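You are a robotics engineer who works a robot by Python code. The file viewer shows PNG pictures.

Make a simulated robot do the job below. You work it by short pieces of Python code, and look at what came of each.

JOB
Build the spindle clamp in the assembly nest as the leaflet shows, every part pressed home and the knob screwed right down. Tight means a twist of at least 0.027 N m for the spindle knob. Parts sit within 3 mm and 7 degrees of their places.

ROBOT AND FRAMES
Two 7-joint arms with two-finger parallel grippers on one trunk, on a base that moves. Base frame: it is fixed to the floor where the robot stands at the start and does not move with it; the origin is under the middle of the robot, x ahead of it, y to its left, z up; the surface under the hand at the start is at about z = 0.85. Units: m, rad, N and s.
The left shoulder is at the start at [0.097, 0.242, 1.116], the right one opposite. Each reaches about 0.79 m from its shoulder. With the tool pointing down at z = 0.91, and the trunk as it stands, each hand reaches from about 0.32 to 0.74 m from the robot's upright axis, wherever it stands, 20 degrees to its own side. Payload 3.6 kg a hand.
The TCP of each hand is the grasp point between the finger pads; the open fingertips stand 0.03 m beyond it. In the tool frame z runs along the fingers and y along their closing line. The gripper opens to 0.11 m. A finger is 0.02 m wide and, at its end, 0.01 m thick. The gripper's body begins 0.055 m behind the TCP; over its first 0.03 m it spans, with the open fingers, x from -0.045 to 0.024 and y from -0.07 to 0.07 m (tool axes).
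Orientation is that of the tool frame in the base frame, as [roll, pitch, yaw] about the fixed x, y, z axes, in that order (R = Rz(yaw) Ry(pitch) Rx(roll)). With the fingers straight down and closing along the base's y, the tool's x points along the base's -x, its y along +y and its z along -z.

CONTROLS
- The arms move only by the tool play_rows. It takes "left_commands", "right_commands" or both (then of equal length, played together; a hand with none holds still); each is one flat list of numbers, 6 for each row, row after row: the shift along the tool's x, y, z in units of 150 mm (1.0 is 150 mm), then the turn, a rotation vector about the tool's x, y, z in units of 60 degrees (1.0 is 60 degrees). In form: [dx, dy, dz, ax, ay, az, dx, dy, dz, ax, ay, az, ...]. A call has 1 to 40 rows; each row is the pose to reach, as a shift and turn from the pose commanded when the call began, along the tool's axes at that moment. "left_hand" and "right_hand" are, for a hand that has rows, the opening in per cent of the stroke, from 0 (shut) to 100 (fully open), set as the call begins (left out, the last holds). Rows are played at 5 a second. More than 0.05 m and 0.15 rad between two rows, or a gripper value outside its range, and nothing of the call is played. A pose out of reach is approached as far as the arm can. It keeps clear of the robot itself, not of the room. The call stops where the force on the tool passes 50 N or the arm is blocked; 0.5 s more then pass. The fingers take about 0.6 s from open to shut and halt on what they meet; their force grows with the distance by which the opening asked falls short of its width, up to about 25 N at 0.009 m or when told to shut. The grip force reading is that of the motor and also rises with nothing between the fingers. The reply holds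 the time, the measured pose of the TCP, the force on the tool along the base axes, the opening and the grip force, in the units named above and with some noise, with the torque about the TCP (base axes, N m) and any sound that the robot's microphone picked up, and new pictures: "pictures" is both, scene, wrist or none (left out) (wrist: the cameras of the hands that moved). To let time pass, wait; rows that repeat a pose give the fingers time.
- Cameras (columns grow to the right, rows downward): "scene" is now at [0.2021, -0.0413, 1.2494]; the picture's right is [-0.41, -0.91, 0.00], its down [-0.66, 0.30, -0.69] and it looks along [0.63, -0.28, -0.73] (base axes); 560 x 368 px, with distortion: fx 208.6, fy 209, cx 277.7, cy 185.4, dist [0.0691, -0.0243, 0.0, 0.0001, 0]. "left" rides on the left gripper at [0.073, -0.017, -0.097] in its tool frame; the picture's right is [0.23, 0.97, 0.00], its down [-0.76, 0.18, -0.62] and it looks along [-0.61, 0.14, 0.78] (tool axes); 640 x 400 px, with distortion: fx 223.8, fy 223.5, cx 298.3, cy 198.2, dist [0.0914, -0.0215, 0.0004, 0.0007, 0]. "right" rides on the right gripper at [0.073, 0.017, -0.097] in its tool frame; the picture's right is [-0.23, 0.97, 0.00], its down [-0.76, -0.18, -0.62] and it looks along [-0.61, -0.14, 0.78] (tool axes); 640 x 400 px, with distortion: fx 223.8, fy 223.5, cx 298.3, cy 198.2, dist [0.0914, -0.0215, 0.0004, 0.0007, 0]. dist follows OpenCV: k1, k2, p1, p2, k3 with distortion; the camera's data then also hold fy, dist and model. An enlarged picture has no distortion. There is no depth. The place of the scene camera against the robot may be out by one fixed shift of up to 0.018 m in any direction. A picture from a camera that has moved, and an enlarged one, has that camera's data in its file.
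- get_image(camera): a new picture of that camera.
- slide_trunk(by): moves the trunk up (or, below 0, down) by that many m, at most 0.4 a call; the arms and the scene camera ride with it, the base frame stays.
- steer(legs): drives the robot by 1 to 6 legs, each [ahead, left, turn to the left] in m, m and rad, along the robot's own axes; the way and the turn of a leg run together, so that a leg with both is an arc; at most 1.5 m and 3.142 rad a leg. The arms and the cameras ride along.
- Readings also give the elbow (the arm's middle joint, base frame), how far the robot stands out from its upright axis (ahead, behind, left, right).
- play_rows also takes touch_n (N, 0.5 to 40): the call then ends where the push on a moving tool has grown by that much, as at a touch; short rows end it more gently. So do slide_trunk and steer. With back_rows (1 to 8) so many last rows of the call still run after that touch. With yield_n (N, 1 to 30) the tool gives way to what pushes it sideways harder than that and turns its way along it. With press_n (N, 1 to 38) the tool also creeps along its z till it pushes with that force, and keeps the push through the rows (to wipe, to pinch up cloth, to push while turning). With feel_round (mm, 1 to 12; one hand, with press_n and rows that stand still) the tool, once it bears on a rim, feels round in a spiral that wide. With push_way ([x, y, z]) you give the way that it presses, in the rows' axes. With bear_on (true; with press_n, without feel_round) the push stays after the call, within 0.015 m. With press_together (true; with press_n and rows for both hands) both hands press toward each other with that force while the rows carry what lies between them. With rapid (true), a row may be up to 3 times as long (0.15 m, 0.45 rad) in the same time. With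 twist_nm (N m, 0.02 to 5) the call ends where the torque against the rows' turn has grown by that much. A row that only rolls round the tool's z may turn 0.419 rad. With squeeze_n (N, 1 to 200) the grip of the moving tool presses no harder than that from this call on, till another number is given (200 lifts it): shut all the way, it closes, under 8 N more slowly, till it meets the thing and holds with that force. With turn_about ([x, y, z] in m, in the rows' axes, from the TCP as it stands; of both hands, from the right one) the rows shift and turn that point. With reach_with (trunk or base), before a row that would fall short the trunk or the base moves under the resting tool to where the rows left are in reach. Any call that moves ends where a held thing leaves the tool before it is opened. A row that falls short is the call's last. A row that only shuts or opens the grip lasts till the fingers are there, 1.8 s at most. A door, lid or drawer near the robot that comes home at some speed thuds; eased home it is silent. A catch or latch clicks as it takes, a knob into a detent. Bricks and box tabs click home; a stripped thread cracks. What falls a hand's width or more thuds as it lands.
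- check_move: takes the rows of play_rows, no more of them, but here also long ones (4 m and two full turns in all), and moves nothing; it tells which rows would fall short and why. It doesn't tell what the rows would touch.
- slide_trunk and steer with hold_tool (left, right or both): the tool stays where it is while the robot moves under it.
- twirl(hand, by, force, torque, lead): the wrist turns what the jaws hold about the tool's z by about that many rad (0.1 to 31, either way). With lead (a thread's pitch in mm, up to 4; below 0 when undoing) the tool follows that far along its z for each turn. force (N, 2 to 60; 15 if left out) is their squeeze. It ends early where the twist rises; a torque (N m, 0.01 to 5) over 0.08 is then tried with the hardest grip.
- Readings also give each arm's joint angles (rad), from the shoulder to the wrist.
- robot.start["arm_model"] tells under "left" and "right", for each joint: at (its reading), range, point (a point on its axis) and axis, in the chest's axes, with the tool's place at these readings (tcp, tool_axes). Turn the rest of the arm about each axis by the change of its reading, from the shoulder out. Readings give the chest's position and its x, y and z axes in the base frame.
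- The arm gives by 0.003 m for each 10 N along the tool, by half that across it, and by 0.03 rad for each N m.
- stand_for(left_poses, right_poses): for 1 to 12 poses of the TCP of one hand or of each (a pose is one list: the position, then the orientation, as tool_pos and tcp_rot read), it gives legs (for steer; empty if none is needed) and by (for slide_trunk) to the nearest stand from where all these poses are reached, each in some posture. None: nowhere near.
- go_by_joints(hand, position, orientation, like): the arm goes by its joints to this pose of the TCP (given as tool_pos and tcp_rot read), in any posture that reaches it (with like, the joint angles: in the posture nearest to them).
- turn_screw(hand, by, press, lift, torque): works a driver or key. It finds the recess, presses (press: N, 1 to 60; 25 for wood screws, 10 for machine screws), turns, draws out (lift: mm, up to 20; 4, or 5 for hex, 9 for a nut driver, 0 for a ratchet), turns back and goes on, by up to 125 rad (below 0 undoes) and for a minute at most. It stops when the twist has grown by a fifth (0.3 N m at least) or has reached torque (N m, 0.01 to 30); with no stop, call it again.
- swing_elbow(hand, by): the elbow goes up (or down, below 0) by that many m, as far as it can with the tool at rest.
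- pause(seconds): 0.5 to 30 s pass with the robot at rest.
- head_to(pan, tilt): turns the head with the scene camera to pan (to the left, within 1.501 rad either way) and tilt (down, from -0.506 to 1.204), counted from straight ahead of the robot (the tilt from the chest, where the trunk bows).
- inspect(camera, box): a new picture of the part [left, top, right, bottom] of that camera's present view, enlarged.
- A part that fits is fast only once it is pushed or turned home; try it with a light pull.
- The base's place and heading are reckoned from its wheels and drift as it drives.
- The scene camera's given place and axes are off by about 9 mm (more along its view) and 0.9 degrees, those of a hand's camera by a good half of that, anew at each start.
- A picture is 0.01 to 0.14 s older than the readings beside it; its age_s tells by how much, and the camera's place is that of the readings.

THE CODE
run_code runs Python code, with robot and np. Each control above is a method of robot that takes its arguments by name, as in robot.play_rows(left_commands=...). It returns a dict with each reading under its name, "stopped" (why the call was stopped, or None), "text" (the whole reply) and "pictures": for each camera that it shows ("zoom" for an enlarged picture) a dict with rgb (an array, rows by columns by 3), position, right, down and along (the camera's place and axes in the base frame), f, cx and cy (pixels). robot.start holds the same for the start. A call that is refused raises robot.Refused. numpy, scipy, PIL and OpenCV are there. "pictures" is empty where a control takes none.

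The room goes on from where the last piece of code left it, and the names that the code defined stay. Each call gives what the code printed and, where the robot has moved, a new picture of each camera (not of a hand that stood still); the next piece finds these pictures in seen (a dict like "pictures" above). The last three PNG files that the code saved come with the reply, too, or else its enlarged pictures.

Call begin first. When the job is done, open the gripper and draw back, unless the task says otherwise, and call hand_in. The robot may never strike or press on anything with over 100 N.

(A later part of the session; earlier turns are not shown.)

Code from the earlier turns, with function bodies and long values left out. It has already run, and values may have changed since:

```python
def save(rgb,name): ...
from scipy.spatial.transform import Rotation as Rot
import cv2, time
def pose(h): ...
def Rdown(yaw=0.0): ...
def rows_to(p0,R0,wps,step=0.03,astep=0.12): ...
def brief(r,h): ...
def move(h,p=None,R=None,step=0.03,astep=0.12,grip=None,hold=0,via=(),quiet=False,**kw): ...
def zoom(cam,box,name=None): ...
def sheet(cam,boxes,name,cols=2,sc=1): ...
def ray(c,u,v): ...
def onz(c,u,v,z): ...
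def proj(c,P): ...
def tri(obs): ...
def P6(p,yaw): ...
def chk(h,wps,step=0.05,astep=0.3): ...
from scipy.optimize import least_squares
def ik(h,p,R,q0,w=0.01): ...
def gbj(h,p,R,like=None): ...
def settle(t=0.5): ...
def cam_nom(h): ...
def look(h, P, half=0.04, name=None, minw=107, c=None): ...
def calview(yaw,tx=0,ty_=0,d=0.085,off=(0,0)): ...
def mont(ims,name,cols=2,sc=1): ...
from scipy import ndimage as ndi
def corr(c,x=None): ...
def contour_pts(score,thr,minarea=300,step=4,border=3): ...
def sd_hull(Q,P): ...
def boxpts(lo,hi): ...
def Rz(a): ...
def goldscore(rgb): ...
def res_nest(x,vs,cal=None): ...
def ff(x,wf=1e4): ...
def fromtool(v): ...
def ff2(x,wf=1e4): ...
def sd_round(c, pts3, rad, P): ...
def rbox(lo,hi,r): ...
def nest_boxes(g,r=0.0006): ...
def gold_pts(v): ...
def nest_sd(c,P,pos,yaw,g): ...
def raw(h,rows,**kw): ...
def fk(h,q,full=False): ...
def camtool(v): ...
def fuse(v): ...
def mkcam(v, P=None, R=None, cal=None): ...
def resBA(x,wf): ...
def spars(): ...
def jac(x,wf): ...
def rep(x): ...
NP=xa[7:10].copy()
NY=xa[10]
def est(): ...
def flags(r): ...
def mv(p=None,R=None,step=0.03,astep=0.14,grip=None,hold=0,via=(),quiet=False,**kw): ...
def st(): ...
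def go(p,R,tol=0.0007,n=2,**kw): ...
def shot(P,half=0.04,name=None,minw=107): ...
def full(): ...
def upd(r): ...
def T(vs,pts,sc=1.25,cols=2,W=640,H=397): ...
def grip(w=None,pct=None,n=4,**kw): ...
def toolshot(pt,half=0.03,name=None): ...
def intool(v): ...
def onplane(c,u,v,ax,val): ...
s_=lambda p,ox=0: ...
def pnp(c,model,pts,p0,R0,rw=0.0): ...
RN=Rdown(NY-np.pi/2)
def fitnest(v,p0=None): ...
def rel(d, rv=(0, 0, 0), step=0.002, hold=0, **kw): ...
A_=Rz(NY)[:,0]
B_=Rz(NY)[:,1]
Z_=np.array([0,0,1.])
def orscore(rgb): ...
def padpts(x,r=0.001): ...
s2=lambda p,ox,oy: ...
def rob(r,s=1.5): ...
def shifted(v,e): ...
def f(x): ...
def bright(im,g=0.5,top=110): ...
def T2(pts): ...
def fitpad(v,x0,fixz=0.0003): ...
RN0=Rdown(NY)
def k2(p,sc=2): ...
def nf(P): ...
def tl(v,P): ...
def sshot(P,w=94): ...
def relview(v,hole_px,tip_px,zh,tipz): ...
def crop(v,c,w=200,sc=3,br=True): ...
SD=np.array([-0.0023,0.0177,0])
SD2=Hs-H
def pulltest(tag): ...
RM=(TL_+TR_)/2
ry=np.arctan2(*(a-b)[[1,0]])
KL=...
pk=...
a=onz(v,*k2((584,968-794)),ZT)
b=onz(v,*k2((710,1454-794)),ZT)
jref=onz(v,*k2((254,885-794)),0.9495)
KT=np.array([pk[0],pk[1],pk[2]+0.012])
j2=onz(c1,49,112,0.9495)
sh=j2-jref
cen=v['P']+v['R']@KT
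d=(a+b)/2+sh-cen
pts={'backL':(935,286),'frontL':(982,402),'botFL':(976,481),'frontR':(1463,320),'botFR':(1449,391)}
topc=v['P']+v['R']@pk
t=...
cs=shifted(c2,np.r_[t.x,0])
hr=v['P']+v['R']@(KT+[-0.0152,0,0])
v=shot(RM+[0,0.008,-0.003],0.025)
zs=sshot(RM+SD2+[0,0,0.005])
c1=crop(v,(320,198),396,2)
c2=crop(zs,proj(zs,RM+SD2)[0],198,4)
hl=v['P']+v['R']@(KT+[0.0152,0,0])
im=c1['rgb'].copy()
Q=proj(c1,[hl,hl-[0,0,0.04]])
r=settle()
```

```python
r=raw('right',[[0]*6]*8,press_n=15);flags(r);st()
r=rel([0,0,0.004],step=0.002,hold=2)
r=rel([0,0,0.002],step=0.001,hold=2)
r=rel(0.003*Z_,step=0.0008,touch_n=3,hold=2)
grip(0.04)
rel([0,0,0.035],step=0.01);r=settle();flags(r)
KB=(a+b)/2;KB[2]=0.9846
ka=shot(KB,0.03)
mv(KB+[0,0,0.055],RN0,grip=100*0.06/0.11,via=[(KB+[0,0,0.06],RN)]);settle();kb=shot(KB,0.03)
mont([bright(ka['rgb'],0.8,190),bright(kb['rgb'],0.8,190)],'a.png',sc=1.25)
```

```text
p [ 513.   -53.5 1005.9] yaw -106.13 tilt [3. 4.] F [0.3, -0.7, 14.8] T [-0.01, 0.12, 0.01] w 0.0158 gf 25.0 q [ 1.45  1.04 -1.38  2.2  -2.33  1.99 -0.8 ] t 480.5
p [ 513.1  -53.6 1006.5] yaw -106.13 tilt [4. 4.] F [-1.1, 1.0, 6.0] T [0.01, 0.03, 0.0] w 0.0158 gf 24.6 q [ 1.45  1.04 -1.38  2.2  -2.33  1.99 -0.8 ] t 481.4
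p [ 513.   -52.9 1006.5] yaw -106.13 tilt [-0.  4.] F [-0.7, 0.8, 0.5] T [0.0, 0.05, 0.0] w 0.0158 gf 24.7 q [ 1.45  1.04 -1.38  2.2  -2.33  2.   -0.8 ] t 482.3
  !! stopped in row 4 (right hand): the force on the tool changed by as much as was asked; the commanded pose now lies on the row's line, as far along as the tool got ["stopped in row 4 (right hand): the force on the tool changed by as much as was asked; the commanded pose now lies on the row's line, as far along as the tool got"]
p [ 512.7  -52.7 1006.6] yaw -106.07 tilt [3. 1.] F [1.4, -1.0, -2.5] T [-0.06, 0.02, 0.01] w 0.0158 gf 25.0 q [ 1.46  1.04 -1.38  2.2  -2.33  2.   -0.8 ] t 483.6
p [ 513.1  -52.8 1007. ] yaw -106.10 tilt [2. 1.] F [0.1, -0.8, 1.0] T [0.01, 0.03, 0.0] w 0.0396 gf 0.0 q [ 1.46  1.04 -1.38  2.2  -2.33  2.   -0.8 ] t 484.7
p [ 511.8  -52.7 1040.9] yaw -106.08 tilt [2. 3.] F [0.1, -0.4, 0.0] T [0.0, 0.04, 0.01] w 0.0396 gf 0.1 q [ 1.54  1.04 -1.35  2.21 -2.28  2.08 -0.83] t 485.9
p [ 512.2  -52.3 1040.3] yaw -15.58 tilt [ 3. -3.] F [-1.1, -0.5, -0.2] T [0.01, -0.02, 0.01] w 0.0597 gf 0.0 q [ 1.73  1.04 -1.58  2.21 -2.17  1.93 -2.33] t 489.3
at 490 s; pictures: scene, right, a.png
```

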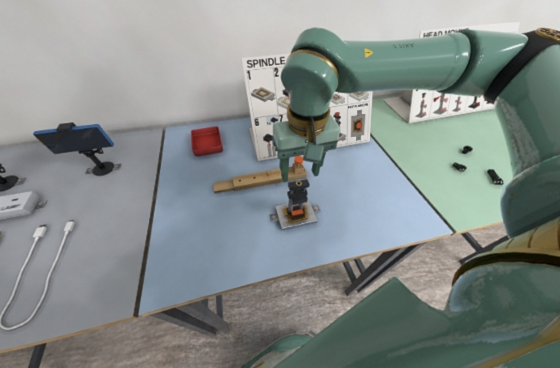

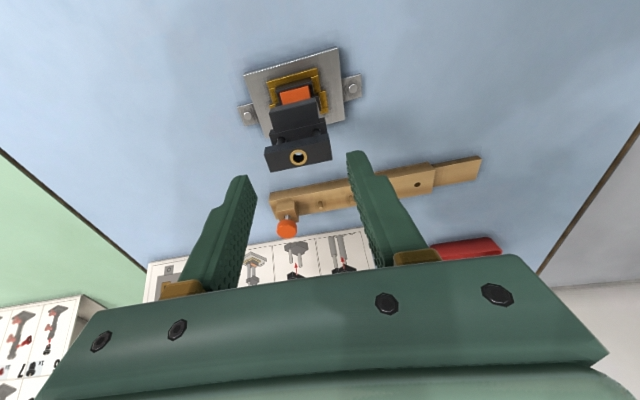

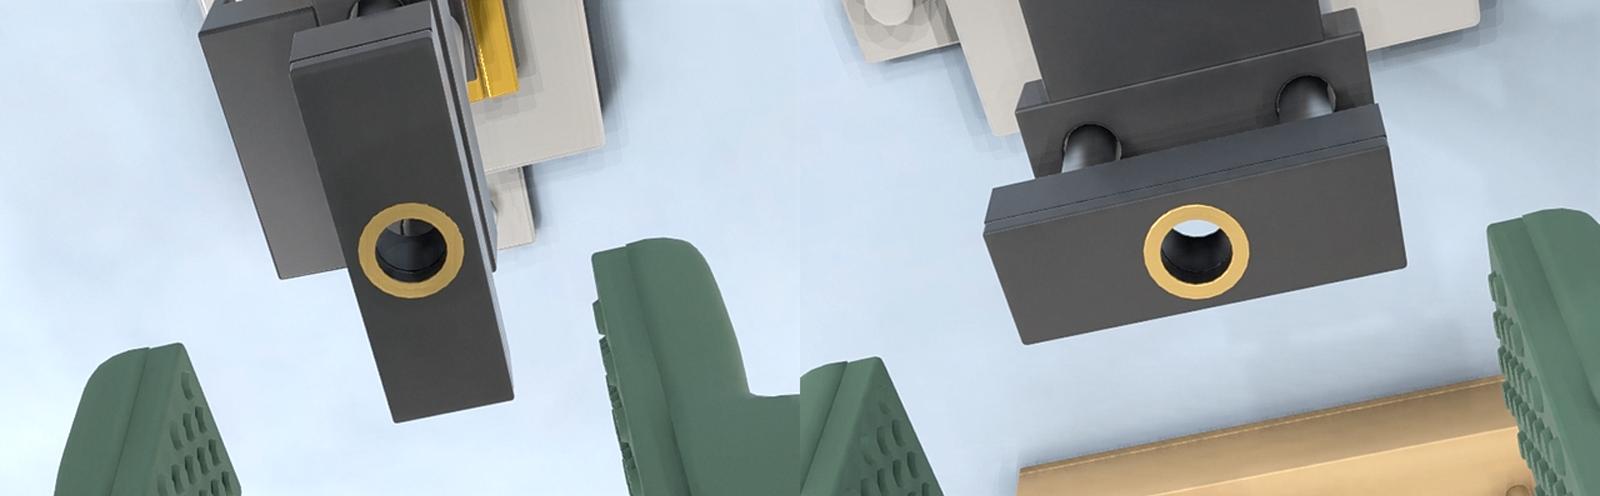

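```python
RING,e=T([ka,kb],[(411,250),(1196,252)]);print(RING*1e3,nf(RING),e)
KN=NP+Rz(NY)@[0.149,-0.045,0.055]
mv(KN+[0,0,0.07]-0.02*A_,RN0,via=[(KN+[0,0,0.125]-0.05*A_,RN0)]);settle();kv=[shot(KN,0.03)]
mv(KN+[0,0,0.065],RN);settle();kv.append(shot(KN,0.03))
mv(KN+[0,0,0.07]-0.015*A_,Rdown(NY-2.6));settle();kv.append(shot(KN,0.03))
mont(kv,'a.png',sc=1.25)
```

```text
[512.9912 -52.8681 984.3101] [  8.6    0.49 121.25] [0.0, 0.0]
p [ 617.4 -129.8  987.7] yaw -15.73 tilt [-5. -1.] F [0.6, 0.2, 0.1] T [0.01, 0.01, -0.01] w 0.0597 gf 0.0 q [ 1.65  1.   -1.65  1.71 -2.15  1.77 -2.7 ] t 491.8
p [ 635.8 -134.1  983.4] yaw -105.77 tilt [-3. -0.] F [0.9, -1.7, 0.1] T [-0.03, 0.03, 0.02] w 0.0597 gf 0.1 q [ 1.51  0.95 -1.46  1.61 -2.27  1.87 -1.23] t 495.1
p [ 621.6 -130.1  987.7] yaw -164.72 tilt [6. 2.] F [-0.3, 0.2, -0.1] T [-0.03, -0.03, 0.01] w 0.0597 gf 0.0 q [ 1.4   0.98 -1.31  1.7  -2.37  1.96 -0.22] t 497.7
at 498 s; pictures: scene, right, a.png
```

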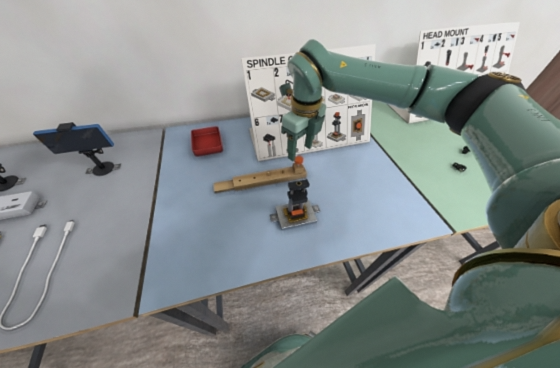

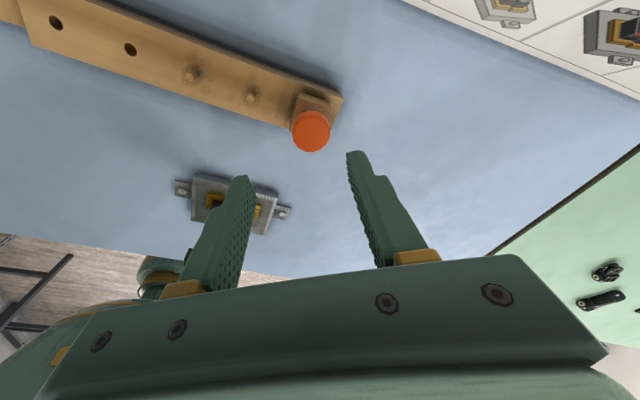

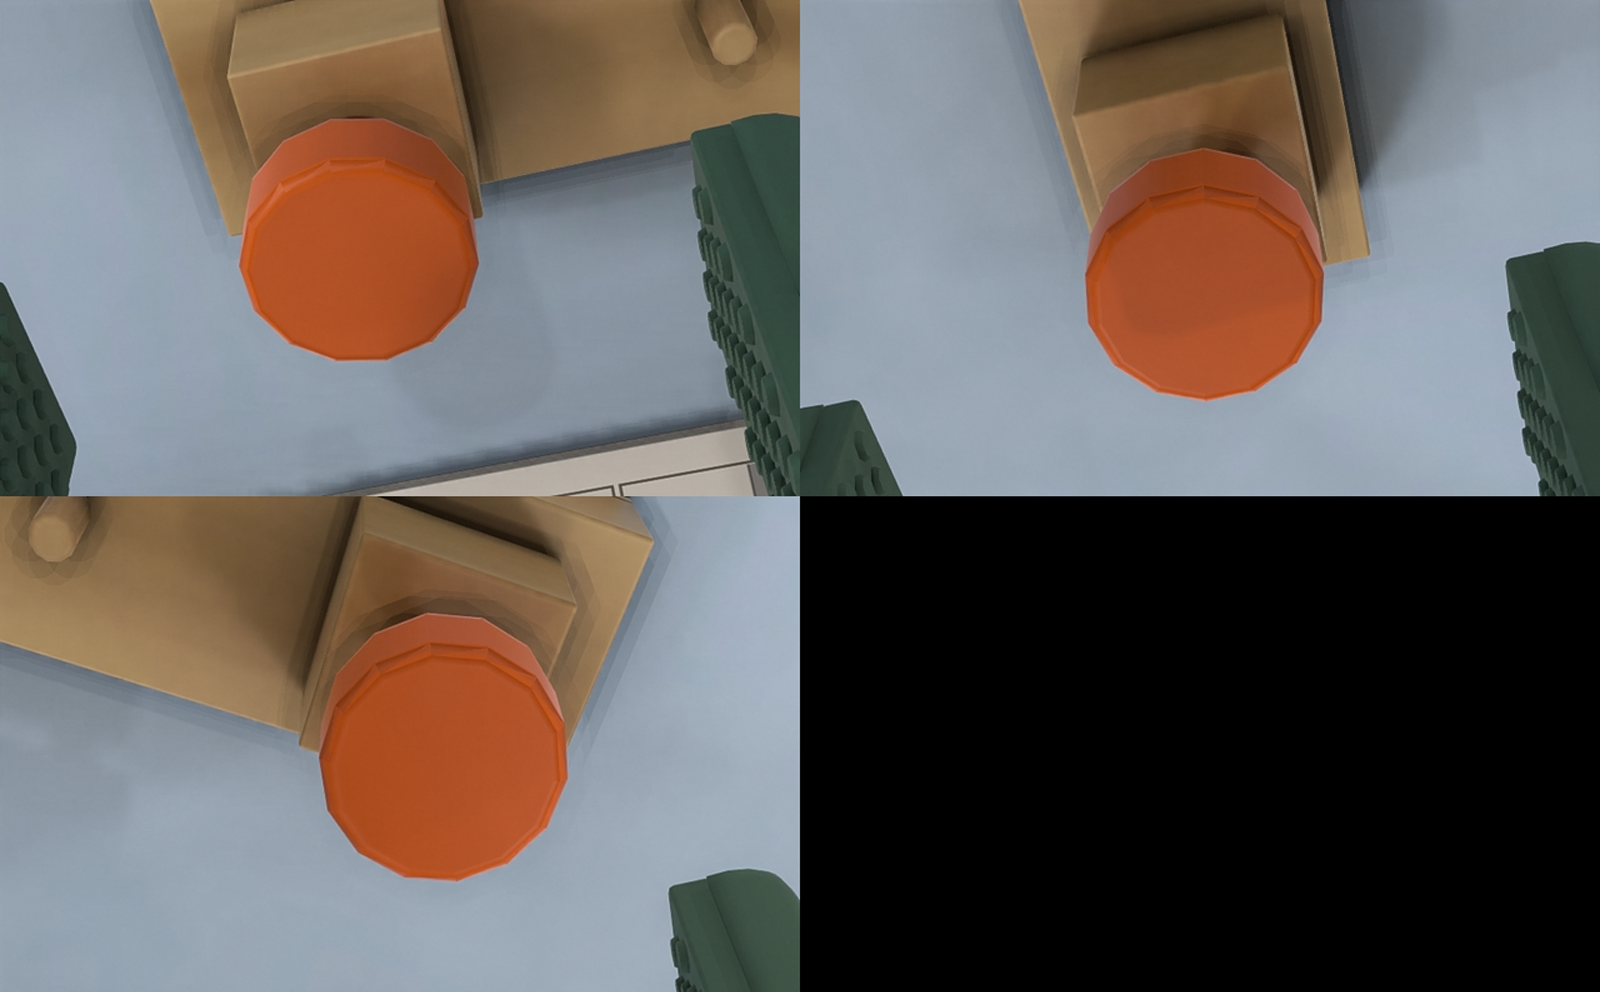

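```python
def kscore(rgb):
    f=cv2.GaussianBlur(rgb.astype('float32'),(0,0),0.7);return (f[...,0]-f[...,1])/(f[...,0]+f[...,1]+20)
def big(v,thr=0.26):
    sc=kscore(v['rgb']);m=sc>thr;lab,n=ndi.label(m);k=1+np.argmax([(lab==i).sum() for i in range(1,n+1)])
    keep=ndi.binary_dilation(ndi.binary_fill_holes(lab==k),iterations=3);sc=np.where(keep,sc,0);sc=np.where(ndi.binary_erosion(keep,iterations=6),0.5,sc)
    return contour_pts(sc,thr,step=5)
th=np.linspace(0,2*np.pi,40,endpoint=False)
def cyl(top,r,h,tilt=(0,0),rr=0.0007):
    P=np.r_[np.c_[(r-rr)*np.cos(th),(r-rr)*np.sin(th),-rr+0*th],np.c_[(r-rr)*np.cos(th),(r-rr)*np.sin(th),-h+rr+0*th]]
    return P@Rot.from_rotvec([tilt[0],tilt[1],0]).as_matrix().T+top
for v in kv:v['pts']=big(v)
def f(x): return np.r_[np.concatenate([rob(sd_round(shifted(v,x[5+3*i:8+3*i]),cyl(x[:3],x[3],x[4]),0.0007,v['pts']))/3 for i,v in enumerate(kv)]),x[5:]/0.0005]
t=least_squares(f,np.r_[KN,0.0135,0.012,np.zeros(9)],x_scale=0.001);KX=t.x[:5];print(t.x*1e3,t.cost,nf(KX[:3]))
print(T(kv,[(359,263),(1205,296),(444,767)]))
print(T(kv,[(439,29),(1074,117),(301,745)]),T(kv,[(482,215),(1287,65),(362,535)]))
```

```text
[ 633.9024 -139.277   921.7093   13.6733   11.3968   -0.0363    0.0188    0.0028    0.1495   -0.0255    0.0989   -0.1132    0.0066   -0.1017] 14.08667370992769 [148.3  -50.19  58.65]
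(array([ 0.6339, -0.1393,  0.9207]), [0.1, 0.1, 0.1])
(array([ 0.6244, -0.1224,  0.8921]), [0.1, 0.1, 0.1]) (array([ 0.651 , -0.1296,  0.8921]), [0.1, 0.1, 0.1])
at 498 s; pictures: none, as the robot has not moved
```

```python
go([KX[0],KX[1],0.975],RN,grip=100*0.045/0.11)
go([KX[0],KX[1],0.9417],RN,step=0.008,touch_n=3)
v=toolshot([0,0,0.028],0.03)
def fitknob(v,x0,zs=0.0003):
    P=big(v)
    t=least_squares(lambda y:np.r_[rob(sd_round(v,cyl(y,KX[3],KX[4]),0.0007,P))/3,(y[2]-x0[2])/zs],x0[:3],x_scale=0.001,loss='cauchy',f_scale=0.7)
    print('knob top',(t.x*1e3).round(2),'in tool',tl(v,t.x),np.median(abs(t.fun)).round(2));return t.x
x=fitknob(v,[KX[0],KX[1],0.9214])
save(v['rgb'],'a.png')
```

```text
p [ 633.7 -139.   975. ] yaw -105.60 tilt [ 3. -1.] F [0.1, 0.2, -0.2] T [-0.03, 0.03, 0.03] w 0.0449 gf 0.1 q [ 1.5   0.97 -1.47  1.62 -2.26  1.83 -1.23] t 501.7
p [ 633.9 -139.7  942.8] yaw -106.01 tilt [ 4. -2.] F [0.7, 0.6, 0.7] T [0.0, 0.01, 0.01] w 0.0449 gf 0.0 q [ 1.4   0.95 -1.44  1.6  -2.29  1.78 -1.2 ] t 505.9
knob top [ 633.4  -139.7   921.46] in tool [ 0.15 -0.17 21.36] 0.21
at 506 s; pictures: scene, right, a.png
```

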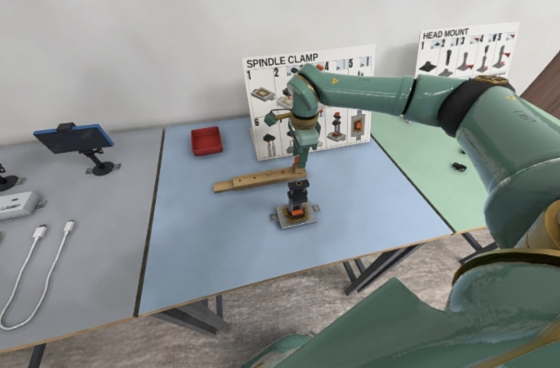

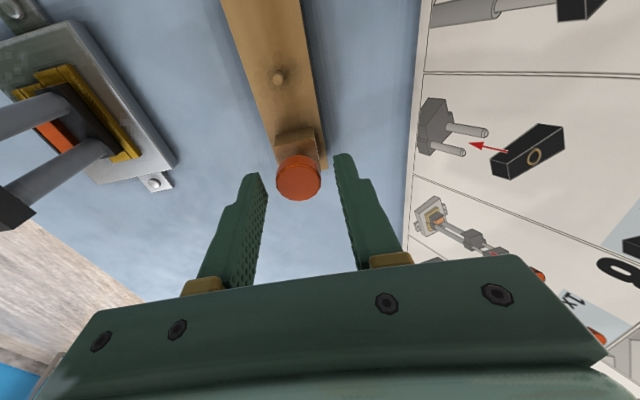

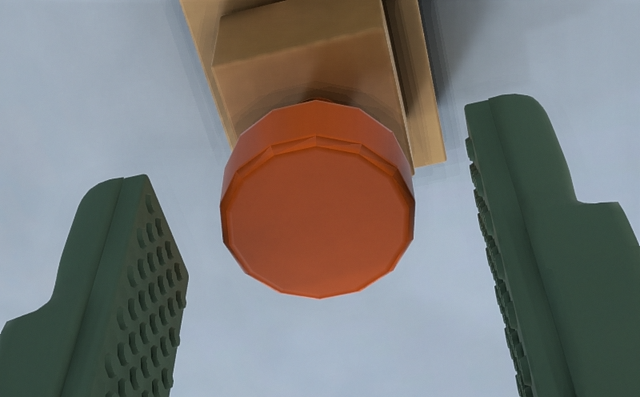

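```python
rel([0,0,-0.0012],hold=1)
grip(0.033);grip(0.0,squeeze_n=20,n=6)
va=toolshot([0,0,0.035],0.03)
rel([0,0,0.07],step=0.005,touch_n=6);settle()
vb=toolshot([0,0,0.035],0.03)
zs=sshot(est()[0]+[0,0,-0.05]+SD)
mont([va,vb,zs],'a.png',sc=1.25)
x=fitknob(va,[KX[0],KX[1],0.9214]);x=fitknob(vb,vb['P']+vb['R']@(va['R'].T@(x-va['P'])))
```

```text
p [ 633.9 -139.1  941.5] yaw -105.95 tilt [ 4. -2.] F [0.6, 0.8, -0.7] T [-0.02, 0.01, 0.01] w 0.0449 gf 0.1 q [ 1.4   0.95 -1.44  1.6  -2.29  1.77 -1.2 ] t 506.6
p [ 633.4 -139.   940.4] yaw -106.01 tilt [ 2. -2.] F [0.2, 0.2, 0.4] T [0.02, 0.0, -0.01] w 0.0329 gf 0.1 q [ 1.4   0.95 -1.44  1.6  -2.29  1.77 -1.2 ] t 507.8
p [ 633.3 -138.4  941.7] yaw -105.98 tilt [ 3. -1.] F [0.6, 0.1, 1.2] T [0.01, -0.02, -0.03] w 0.0265 gf 18.6 q [ 1.4   0.95 -1.44  1.6  -2.29  1.78 -1.2 ] t 509.4
p [ 633.5 -138.5 1012.1] yaw -106.07 tilt [ 2. -1.] F [0.1, -0.3, -0.8] T [0.02, 0.01, 0.02] w 0.0265 gf 18.4 q [ 1.56  0.97 -1.45  1.64 -2.27  1.94 -1.26] t 512.8
knob top [ 632.48 -138.84  922.02] in tool [-0.39 -0.39 19.57] 0.27
knob top [ 632.92 -139.15  992.5 ] in tool [-0.55 -0.26 19.66] 0.22
at 513 s; pictures: scene, right, a.png
```

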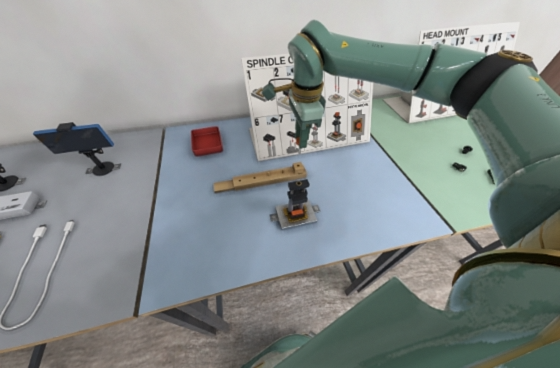

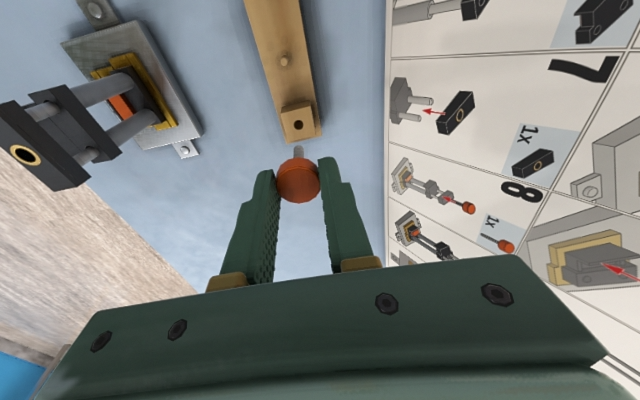

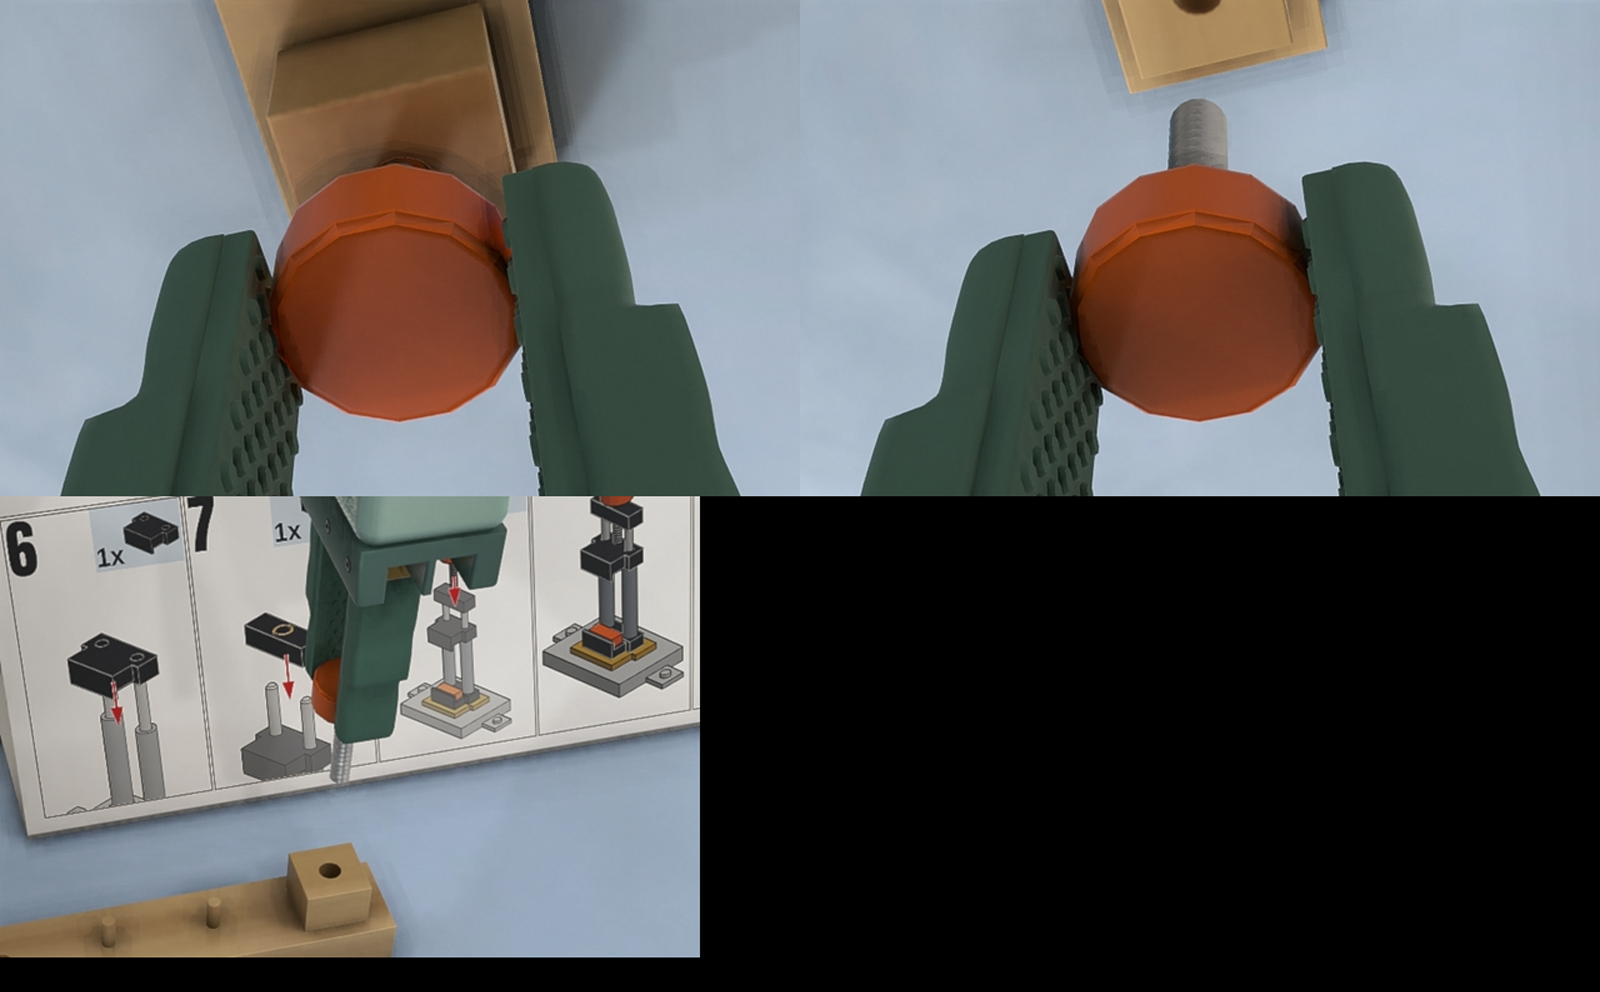

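```python
tipT=onplane(intool(vb),*s_((1198,124),640),0,-0.0003);print(tipT*1e3)
tg=RING-RN@tipT
mv(tg+[0,0,0.03],RN,via=[([0.62,-0.13,1.09],RN)])
go(tg+[0,0,0.016],RN,step=0.006,touch_n=3)
v=shot(RING+[0,0,0.008],0.02);zs=sshot(RING+SD2+[0,0,0.01])
c1=crop(v,proj(v,RING+[0,0,0.008])[0],300,2);c2=crop(zs,proj(zs,RING+SD2+[0,0,0.008])[0],150,4)
mont([c1,c2],'a.png')
```

```text
[-0.3     0.2333 67.7281]
p [ 513.1  -53.6 1082. ] yaw -105.51 tilt [-0. -0.] F [0.8, 0.3, 0.3] T [-0.01, 0.02, 0.01] w 0.0265 gf 18.2 q [ 1.67  1.03 -1.36  2.19 -2.22  2.16 -0.89] t 515.5
p [ 513.   -52.4 1068.5] yaw -105.48 tilt [ 2. -0.] F [0.3, -0.4, -0.4] T [-0.04, 0.0, 0.01] w 0.0265 gf 18.3 q [ 1.63  1.03 -1.36  2.2  -2.23  2.13 -0.87] t 518.1
at 518 s; pictures: scene, right, a.png
```

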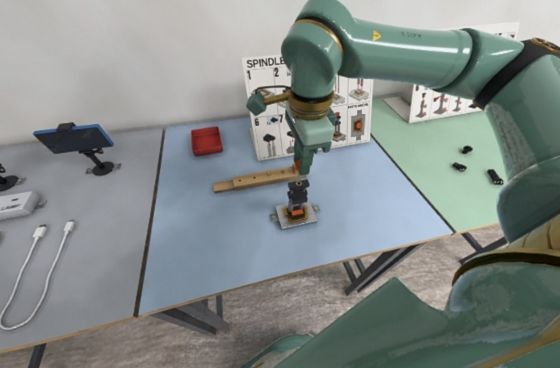

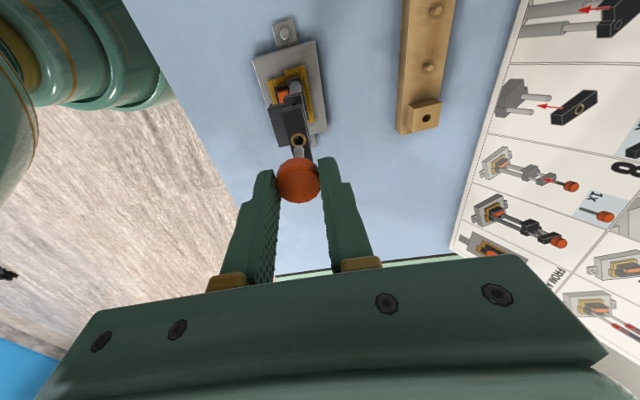

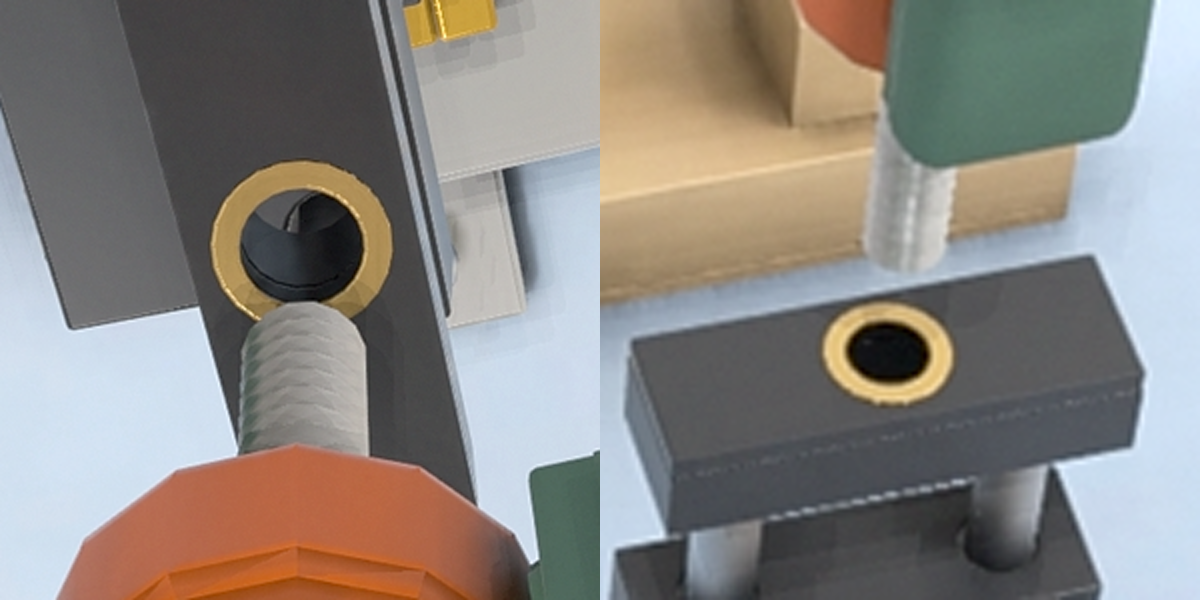

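```python
ZR=0.9848
d=relview(c1,(301,246),(303.5,357),ZR,0.0677)
H=onz(c1,301,246,ZR);Hs=onz(c2,888-600,353,ZR);print(Hs-H);SD3=Hs-H
P,e=tri([(c1,303.5,357),(shifted(c2,H-Hs),904.5-600,243)]);print(nf(P),e,tl(v,P))
d=(d+H-P)/2;print(d)
rel([d[0],d[1],d[2]+0.0028],step=0.003,touch_n=3);settle()
v=shot(RING+[0,0,0.004],0.02);zs=sshot(RING+SD3+[0,0,0.005])
c1=crop(v,proj(v,RING+[0,0,0.00])[0],200,3);c2=crop(zs,proj(zs,RING+SD3+[0,0,0.003])[0],100,6)
mont([c1,c2],'a.png')
```

```text
hole [  8.75   1.   121.74] tip [  8.67   0.49 137.54] tip in tool [-0.25  0.24 67.7 ] diff [  0.08   0.51 -15.8 ]
[-0.0042  0.0178 -0.    ]
[  8.66   0.67 137.62] [0.1, 0.1] [-0.07  0.24 67.62]
[ 0.0002  0.0004 -0.0158]
p [ 512.7  -51.6 1054.9] yaw -105.51 tilt [ 2. -1.] F [-1.1, 0.2, 0.1] T [-0.01, 0.01, 0.01] w 0.0265 gf 18.5 q [ 1.6   1.03 -1.37  2.2  -2.25  2.09 -0.85] t 519.4
at 520 s; pictures: scene, right, a.png
```

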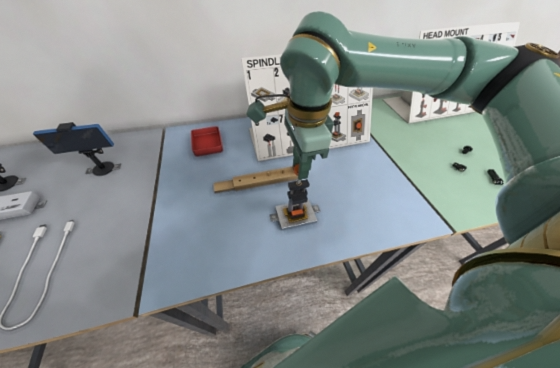

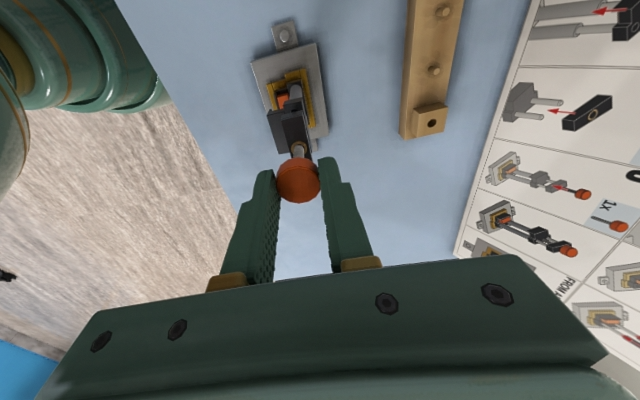

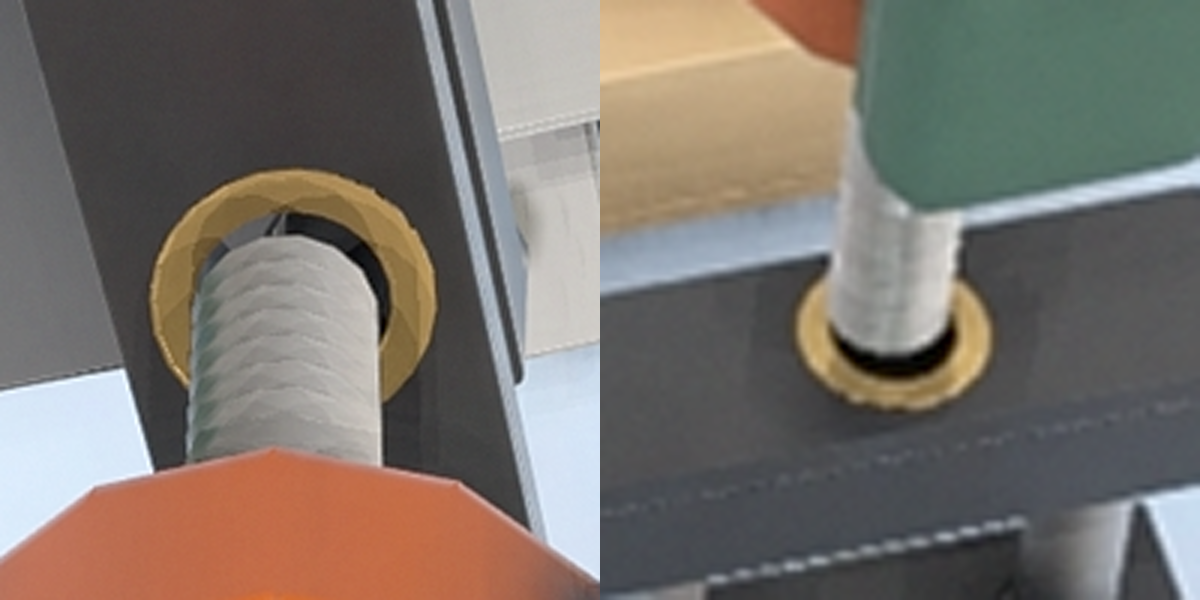

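```python
d=relview(c1,(294.5,299),(285,322),ZR,0.0677)
H=onz(c1,294.5,299,ZR);Hs=onz(c2,895-600,335,ZR)
P,e=tri([(c1,285,322),(shifted(c2,H-Hs),890-600,311)]);print(nf(P),e,tl(v,P),(H-P)@Rz(NY)*1e3)
d=(d+H-P)/2
rel([d[0],d[1],-0.0005],step=0.003,hold=1)
r=rel(-0.04*Z_,step=0.001,touch_n=3);r=settle();flags(r);st()
v=shot(RING+[0,0,0.004],0.02);zs=sshot(RING+SD3+[0,0,0.005])
c1=crop(v,proj(v,RING+[0,0,0.00])[0],200,3);c2=crop(zs,proj(zs,RING+SD3+[0,0,0.003])[0],100,6)
mont([c1,c2],'a.png')
```

```text
hole [  8.39   0.99 121.74] tip [  8.01   1.28 124.34] tip in tool [-0.42  0.2  67.7 ] diff [ 0.38 -0.29 -2.6 ]
[  8.04   1.58 124.75] [0.1, 0.1] [-0.12  0.23 67.29] [ 0.3497 -0.5924 -3.0125]
p [ 513.1  -51.8 1054.4] yaw -105.55 tilt [ 1. -0.] F [-0.2, 0.6, -0.6] T [0.02, 0.0, 0.04] w 0.0265 gf 18.3 q [ 1.6   1.03 -1.37  2.2  -2.25  2.09 -0.85] t 520.4
  !! stopped in row 13 (right hand): the force on the tool changed by as much as was asked; the commanded pose now lies on the row's line, as far along as the tool got ["stopped in row 13 (right hand): the force on the tool changed by as much as was asked; the commanded pose now lies on the row's line, as far along as the tool got"]
p [ 514.2  -52.1 1042.8] yaw -105.54 tilt [-3. -1.] F [-2.0, -1.4, 0.4] T [0.01, 0.13, -0.03] w 0.0264 gf 18.5 q [ 1.57  1.03 -1.38  2.2  -2.26  2.07 -0.84] t 523.6
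p [ 514.2  -52.1 1042.8] yaw -105.54 tilt [-3. -1.] F [-2.2, -1.1, -0.3] T [-0.01, 0.13, 0.01] w 0.0264 gf 18.3 q [ 1.57  1.03 -1.38  2.2  -2.26  2.07 -0.84] t 524.1
at 524 s; pictures: scene, right, a.png
```

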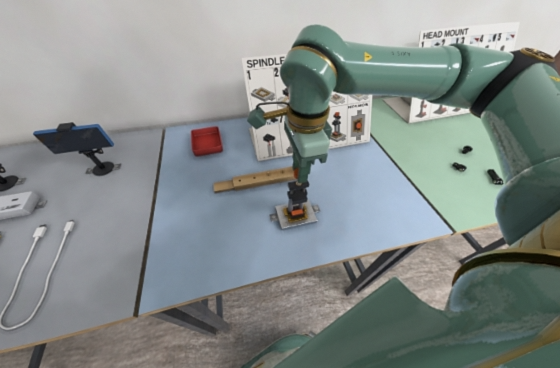

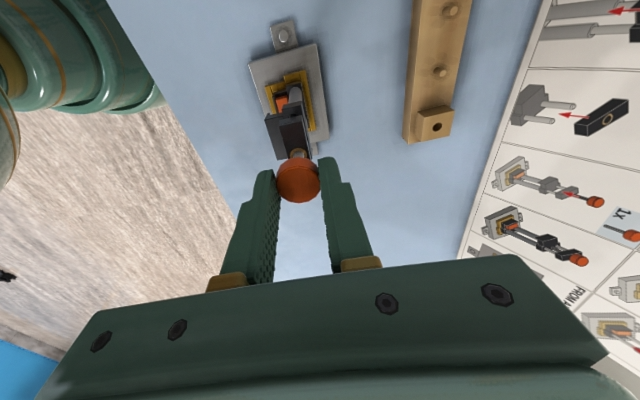

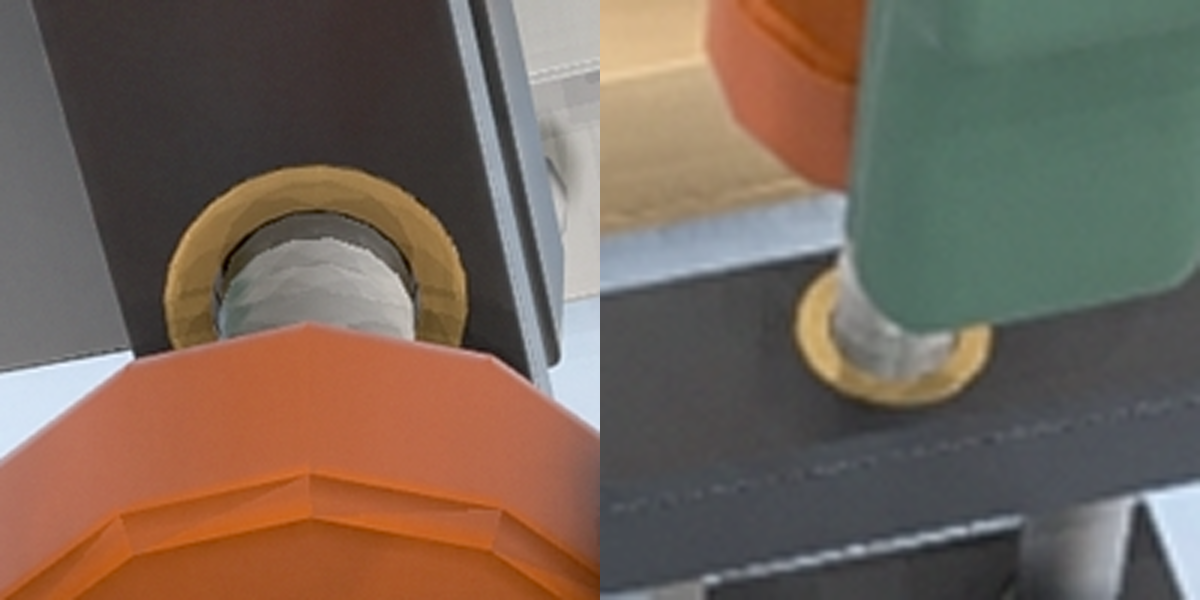

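```python
rel([-0.0007,-0.0004,0],hold=4)
r=rel(-0.03*Z_,step=0.001,touch_n=4);r=settle(1.0);flags(r);st()
```

```text
p [ 512.8  -52.4 1042.4] yaw -105.56 tilt [1. 0.] F [0.5, -0.5, 1.5] T [0.05, 0.01, 0.01] w 0.0264 gf 18.6 q [ 1.57  1.04 -1.38  2.2  -2.26  2.06 -0.83] t 525.2
  !! stopped in row 4 (right hand): the force on the tool changed by as much as was asked; the commanded pose now lies on the row's line, as far along as the tool got ["stopped in row 4 (right hand): the force on the tool changed by as much as was asked; the commanded pose now lies on the row's line, as far along as the tool got"]
p [ 513.2  -52.5 1042.4] yaw -105.59 tilt [-1.  0.] F [-0.2, 0.8, 1.4] T [0.03, 0.06, 0.0] w 0.0264 gf 18.3 q [ 1.57  1.04 -1.38  2.2  -2.26  2.06 -0.84] t 526.5
p [ 513.2  -52.5 1042.4] yaw -105.59 tilt [-1.  0.] F [-0.4, 0.1, 1.6] T [0.02, 0.02, -0.01] w 0.0264 gf 18.3 q [ 1.57  1.04 -1.38  2.2  -2.26  2.06 -0.84] t 527.5
at 527 s; pictures: scene
```

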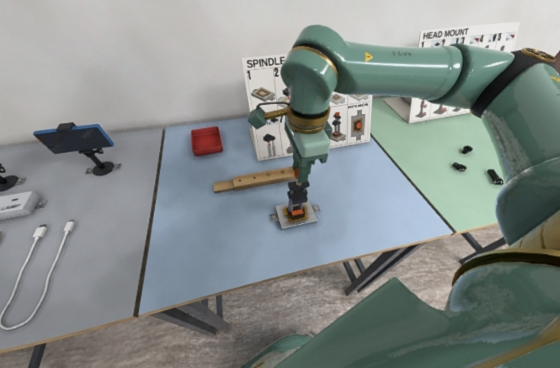

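```python
z0=est()[0][2]
for k in range(2):
    r=raw('right',[[0,0,0,0,0,0.13*i] for i in range(1,13)]+[[0,0,0,0,0,1.56]]*2,press_n=3,twist_nm=0.12);flags(r);st()
    if r['stopped']:break
r=settle(1.0);flags(r);st();print((z0-est()[0][2])*1e3)
```

```text
p [ 513.1  -53.1 1041.3] yaw 165.08 tilt [4. 2.] F [1.4, -1.1, 4.7] T [-0.06, -0.07, 0.0] w 0.0264 gf 18.8 q [ 1.37  1.01 -1.15  2.21 -2.42  2.23  0.62] t 530.5
p [ 512.9  -52.7 1040.2] yaw 75.73 tilt [1. 0.] F [-0.2, -0.4, 1.1] T [-0.01, 0.01, -0.03] w 0.0264 gf 18.4 q [ 1.16  0.94 -0.9   2.2  -2.67  2.5   1.98] t 533.5
p [ 513.2  -52.7 1040.7] yaw 75.89 tilt [2. 1.] F [-0.4, 0.4, 0.9] T [-0.03, 0.02, -0.02] w 0.0264 gf 18.8 q [ 1.17  0.94 -0.9   2.2  -2.67  2.5   1.98] t 534.5
1.7725379874706793
at 535 s; pictures: scene, right
```

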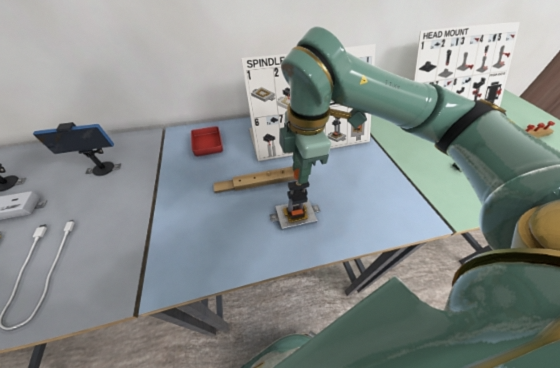

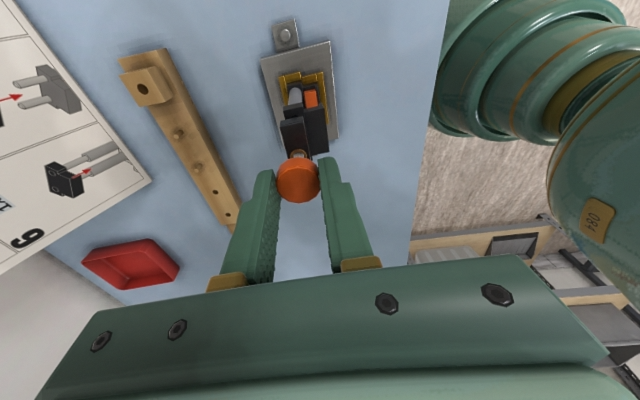

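```python
grip(0.042)
p,R=est()
AX=np.array([0.5131,-0.0527])
go([AX[0],AX[1],p[2]],RN,via=[([AX[0],AX[1],p[2]],Rdown(NY-np.pi))])
v=toolshot([0,0,0.03],0.03)
x=fitknob(v,[AX[0],AX[1],p[2]-0.020],zs=0.003)
z0s=sshot(RING+SD3+[0,0,0.005])
mont([v,z0s],'a.png',sc=1.25)
```

```text
p [ 513.1  -53.1 1039.3] yaw 75.93 tilt [1. 0.] F [0.0, 0.3, 0.9] T [-0.01, 0.0, -0.02] w 0.0422 gf 0.1 q [ 1.16  0.94 -0.91  2.2  -2.67  2.5   1.98] t 535.7
p [ 513.3  -53.2 1039.5] yaw -105.64 tilt [-2.  1.] F [1.0, 0.5, 0.2] T [-0.02, 0.03, -0.02] w 0.0422 gf 0.2 q [ 1.65  1.04 -1.48  2.2  -2.21  1.99 -0.8 ] t 543.6
knob top [ 512.24  -53.47 1020.33] in tool [-0.31 -0.81 18.94] 0.19
at 544 s; pictures: scene, right, a.png
```

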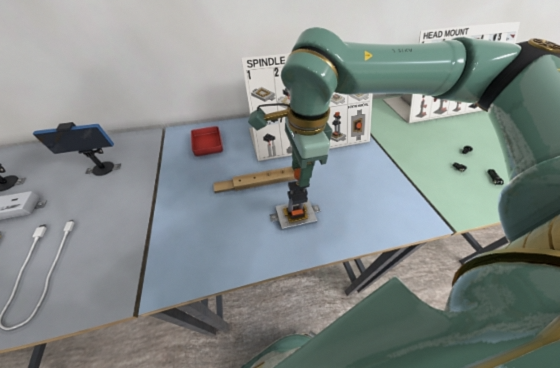

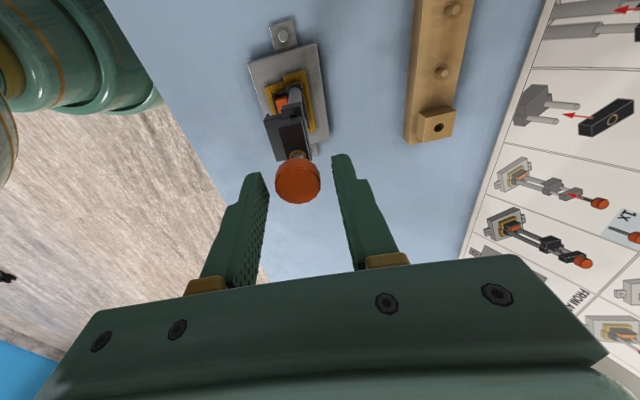

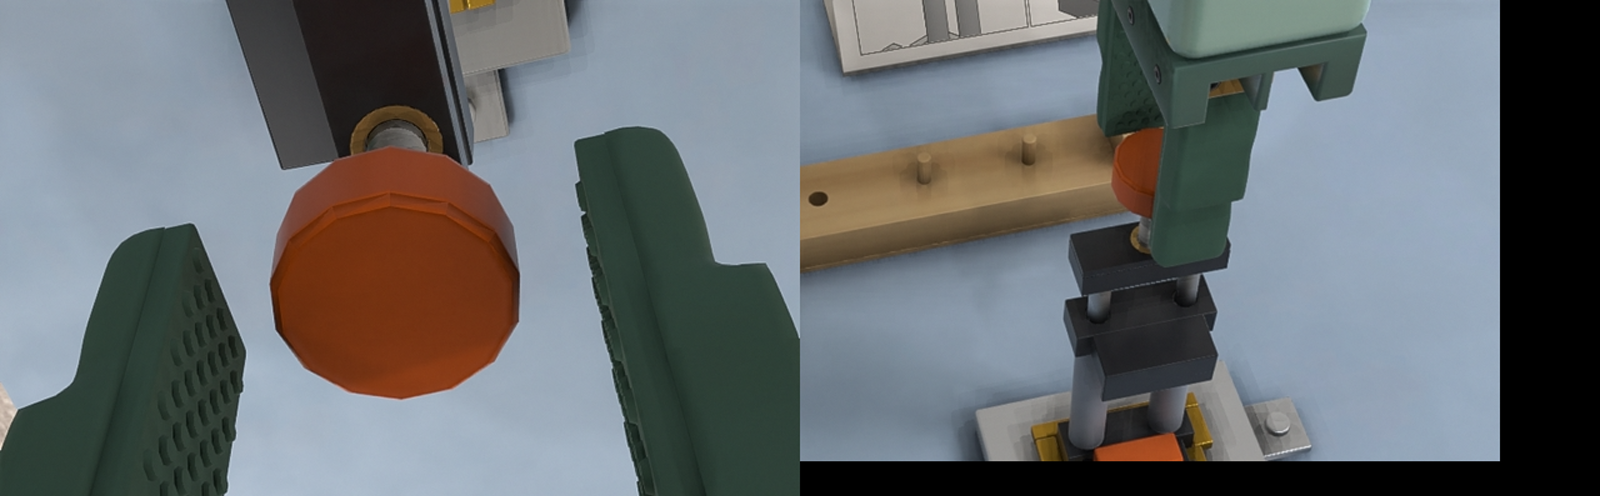

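```python
rel(-0.0007*A_+0.0014*Z_,hold=2)
grip(0.035,squeeze_n=200)
r=upd(robot.twirl(hand='right',by=12.57,force=10,torque=0.06,lead=3.0));flags(r);settle();st()
p,R=est()
v=toolshot([0,0,0.03],0.03)
x=fitknob(v,[AX[0],AX[1],p[2]-0.020],zs=0.003)
z1s=sshot(RING+SD3+[0,0,0.005])
mont([v,z1s],'a.png',sc=1.25)
```

```text
p [ 512.   -52.8 1040.5] yaw -105.69 tilt [-3.  1.] F [-0.1, -0.6, -0.1] T [0.04, 0.01, -0.01] w 0.0422 gf 0.0 q [ 1.65  1.04 -1.48  2.2  -2.21  1.99 -0.79] t 544.2
p [ 511.9  -53.2 1041. ] yaw -105.63 tilt [-2.  1.] F [0.4, -0.3, 0.4] T [0.0, -0.01, -0.02] w 0.0353 gf 0.0 q [ 1.65  1.05 -1.48  2.21 -2.21  1.99 -0.8 ] t 545.4
  !! None ['fingers rolled: 12.566', 'strokes: 5']
p [ 512.   -53.3 1032.9] yaw 73.25 tilt [5. 9.] F [-0.3, 0.2, 0.1] T [-0.02, 0.04, 0.01] w 0.0415 gf 0.0 q [ 1.26  1.   -1.05  2.21 -2.5   2.29  2.18] t 583.5
knob top [ 512.92  -52.98 1012.31] in tool [-0.35 -1.12 20.41] 0.15
at 584 s; pictures: scene, right, a.png
```

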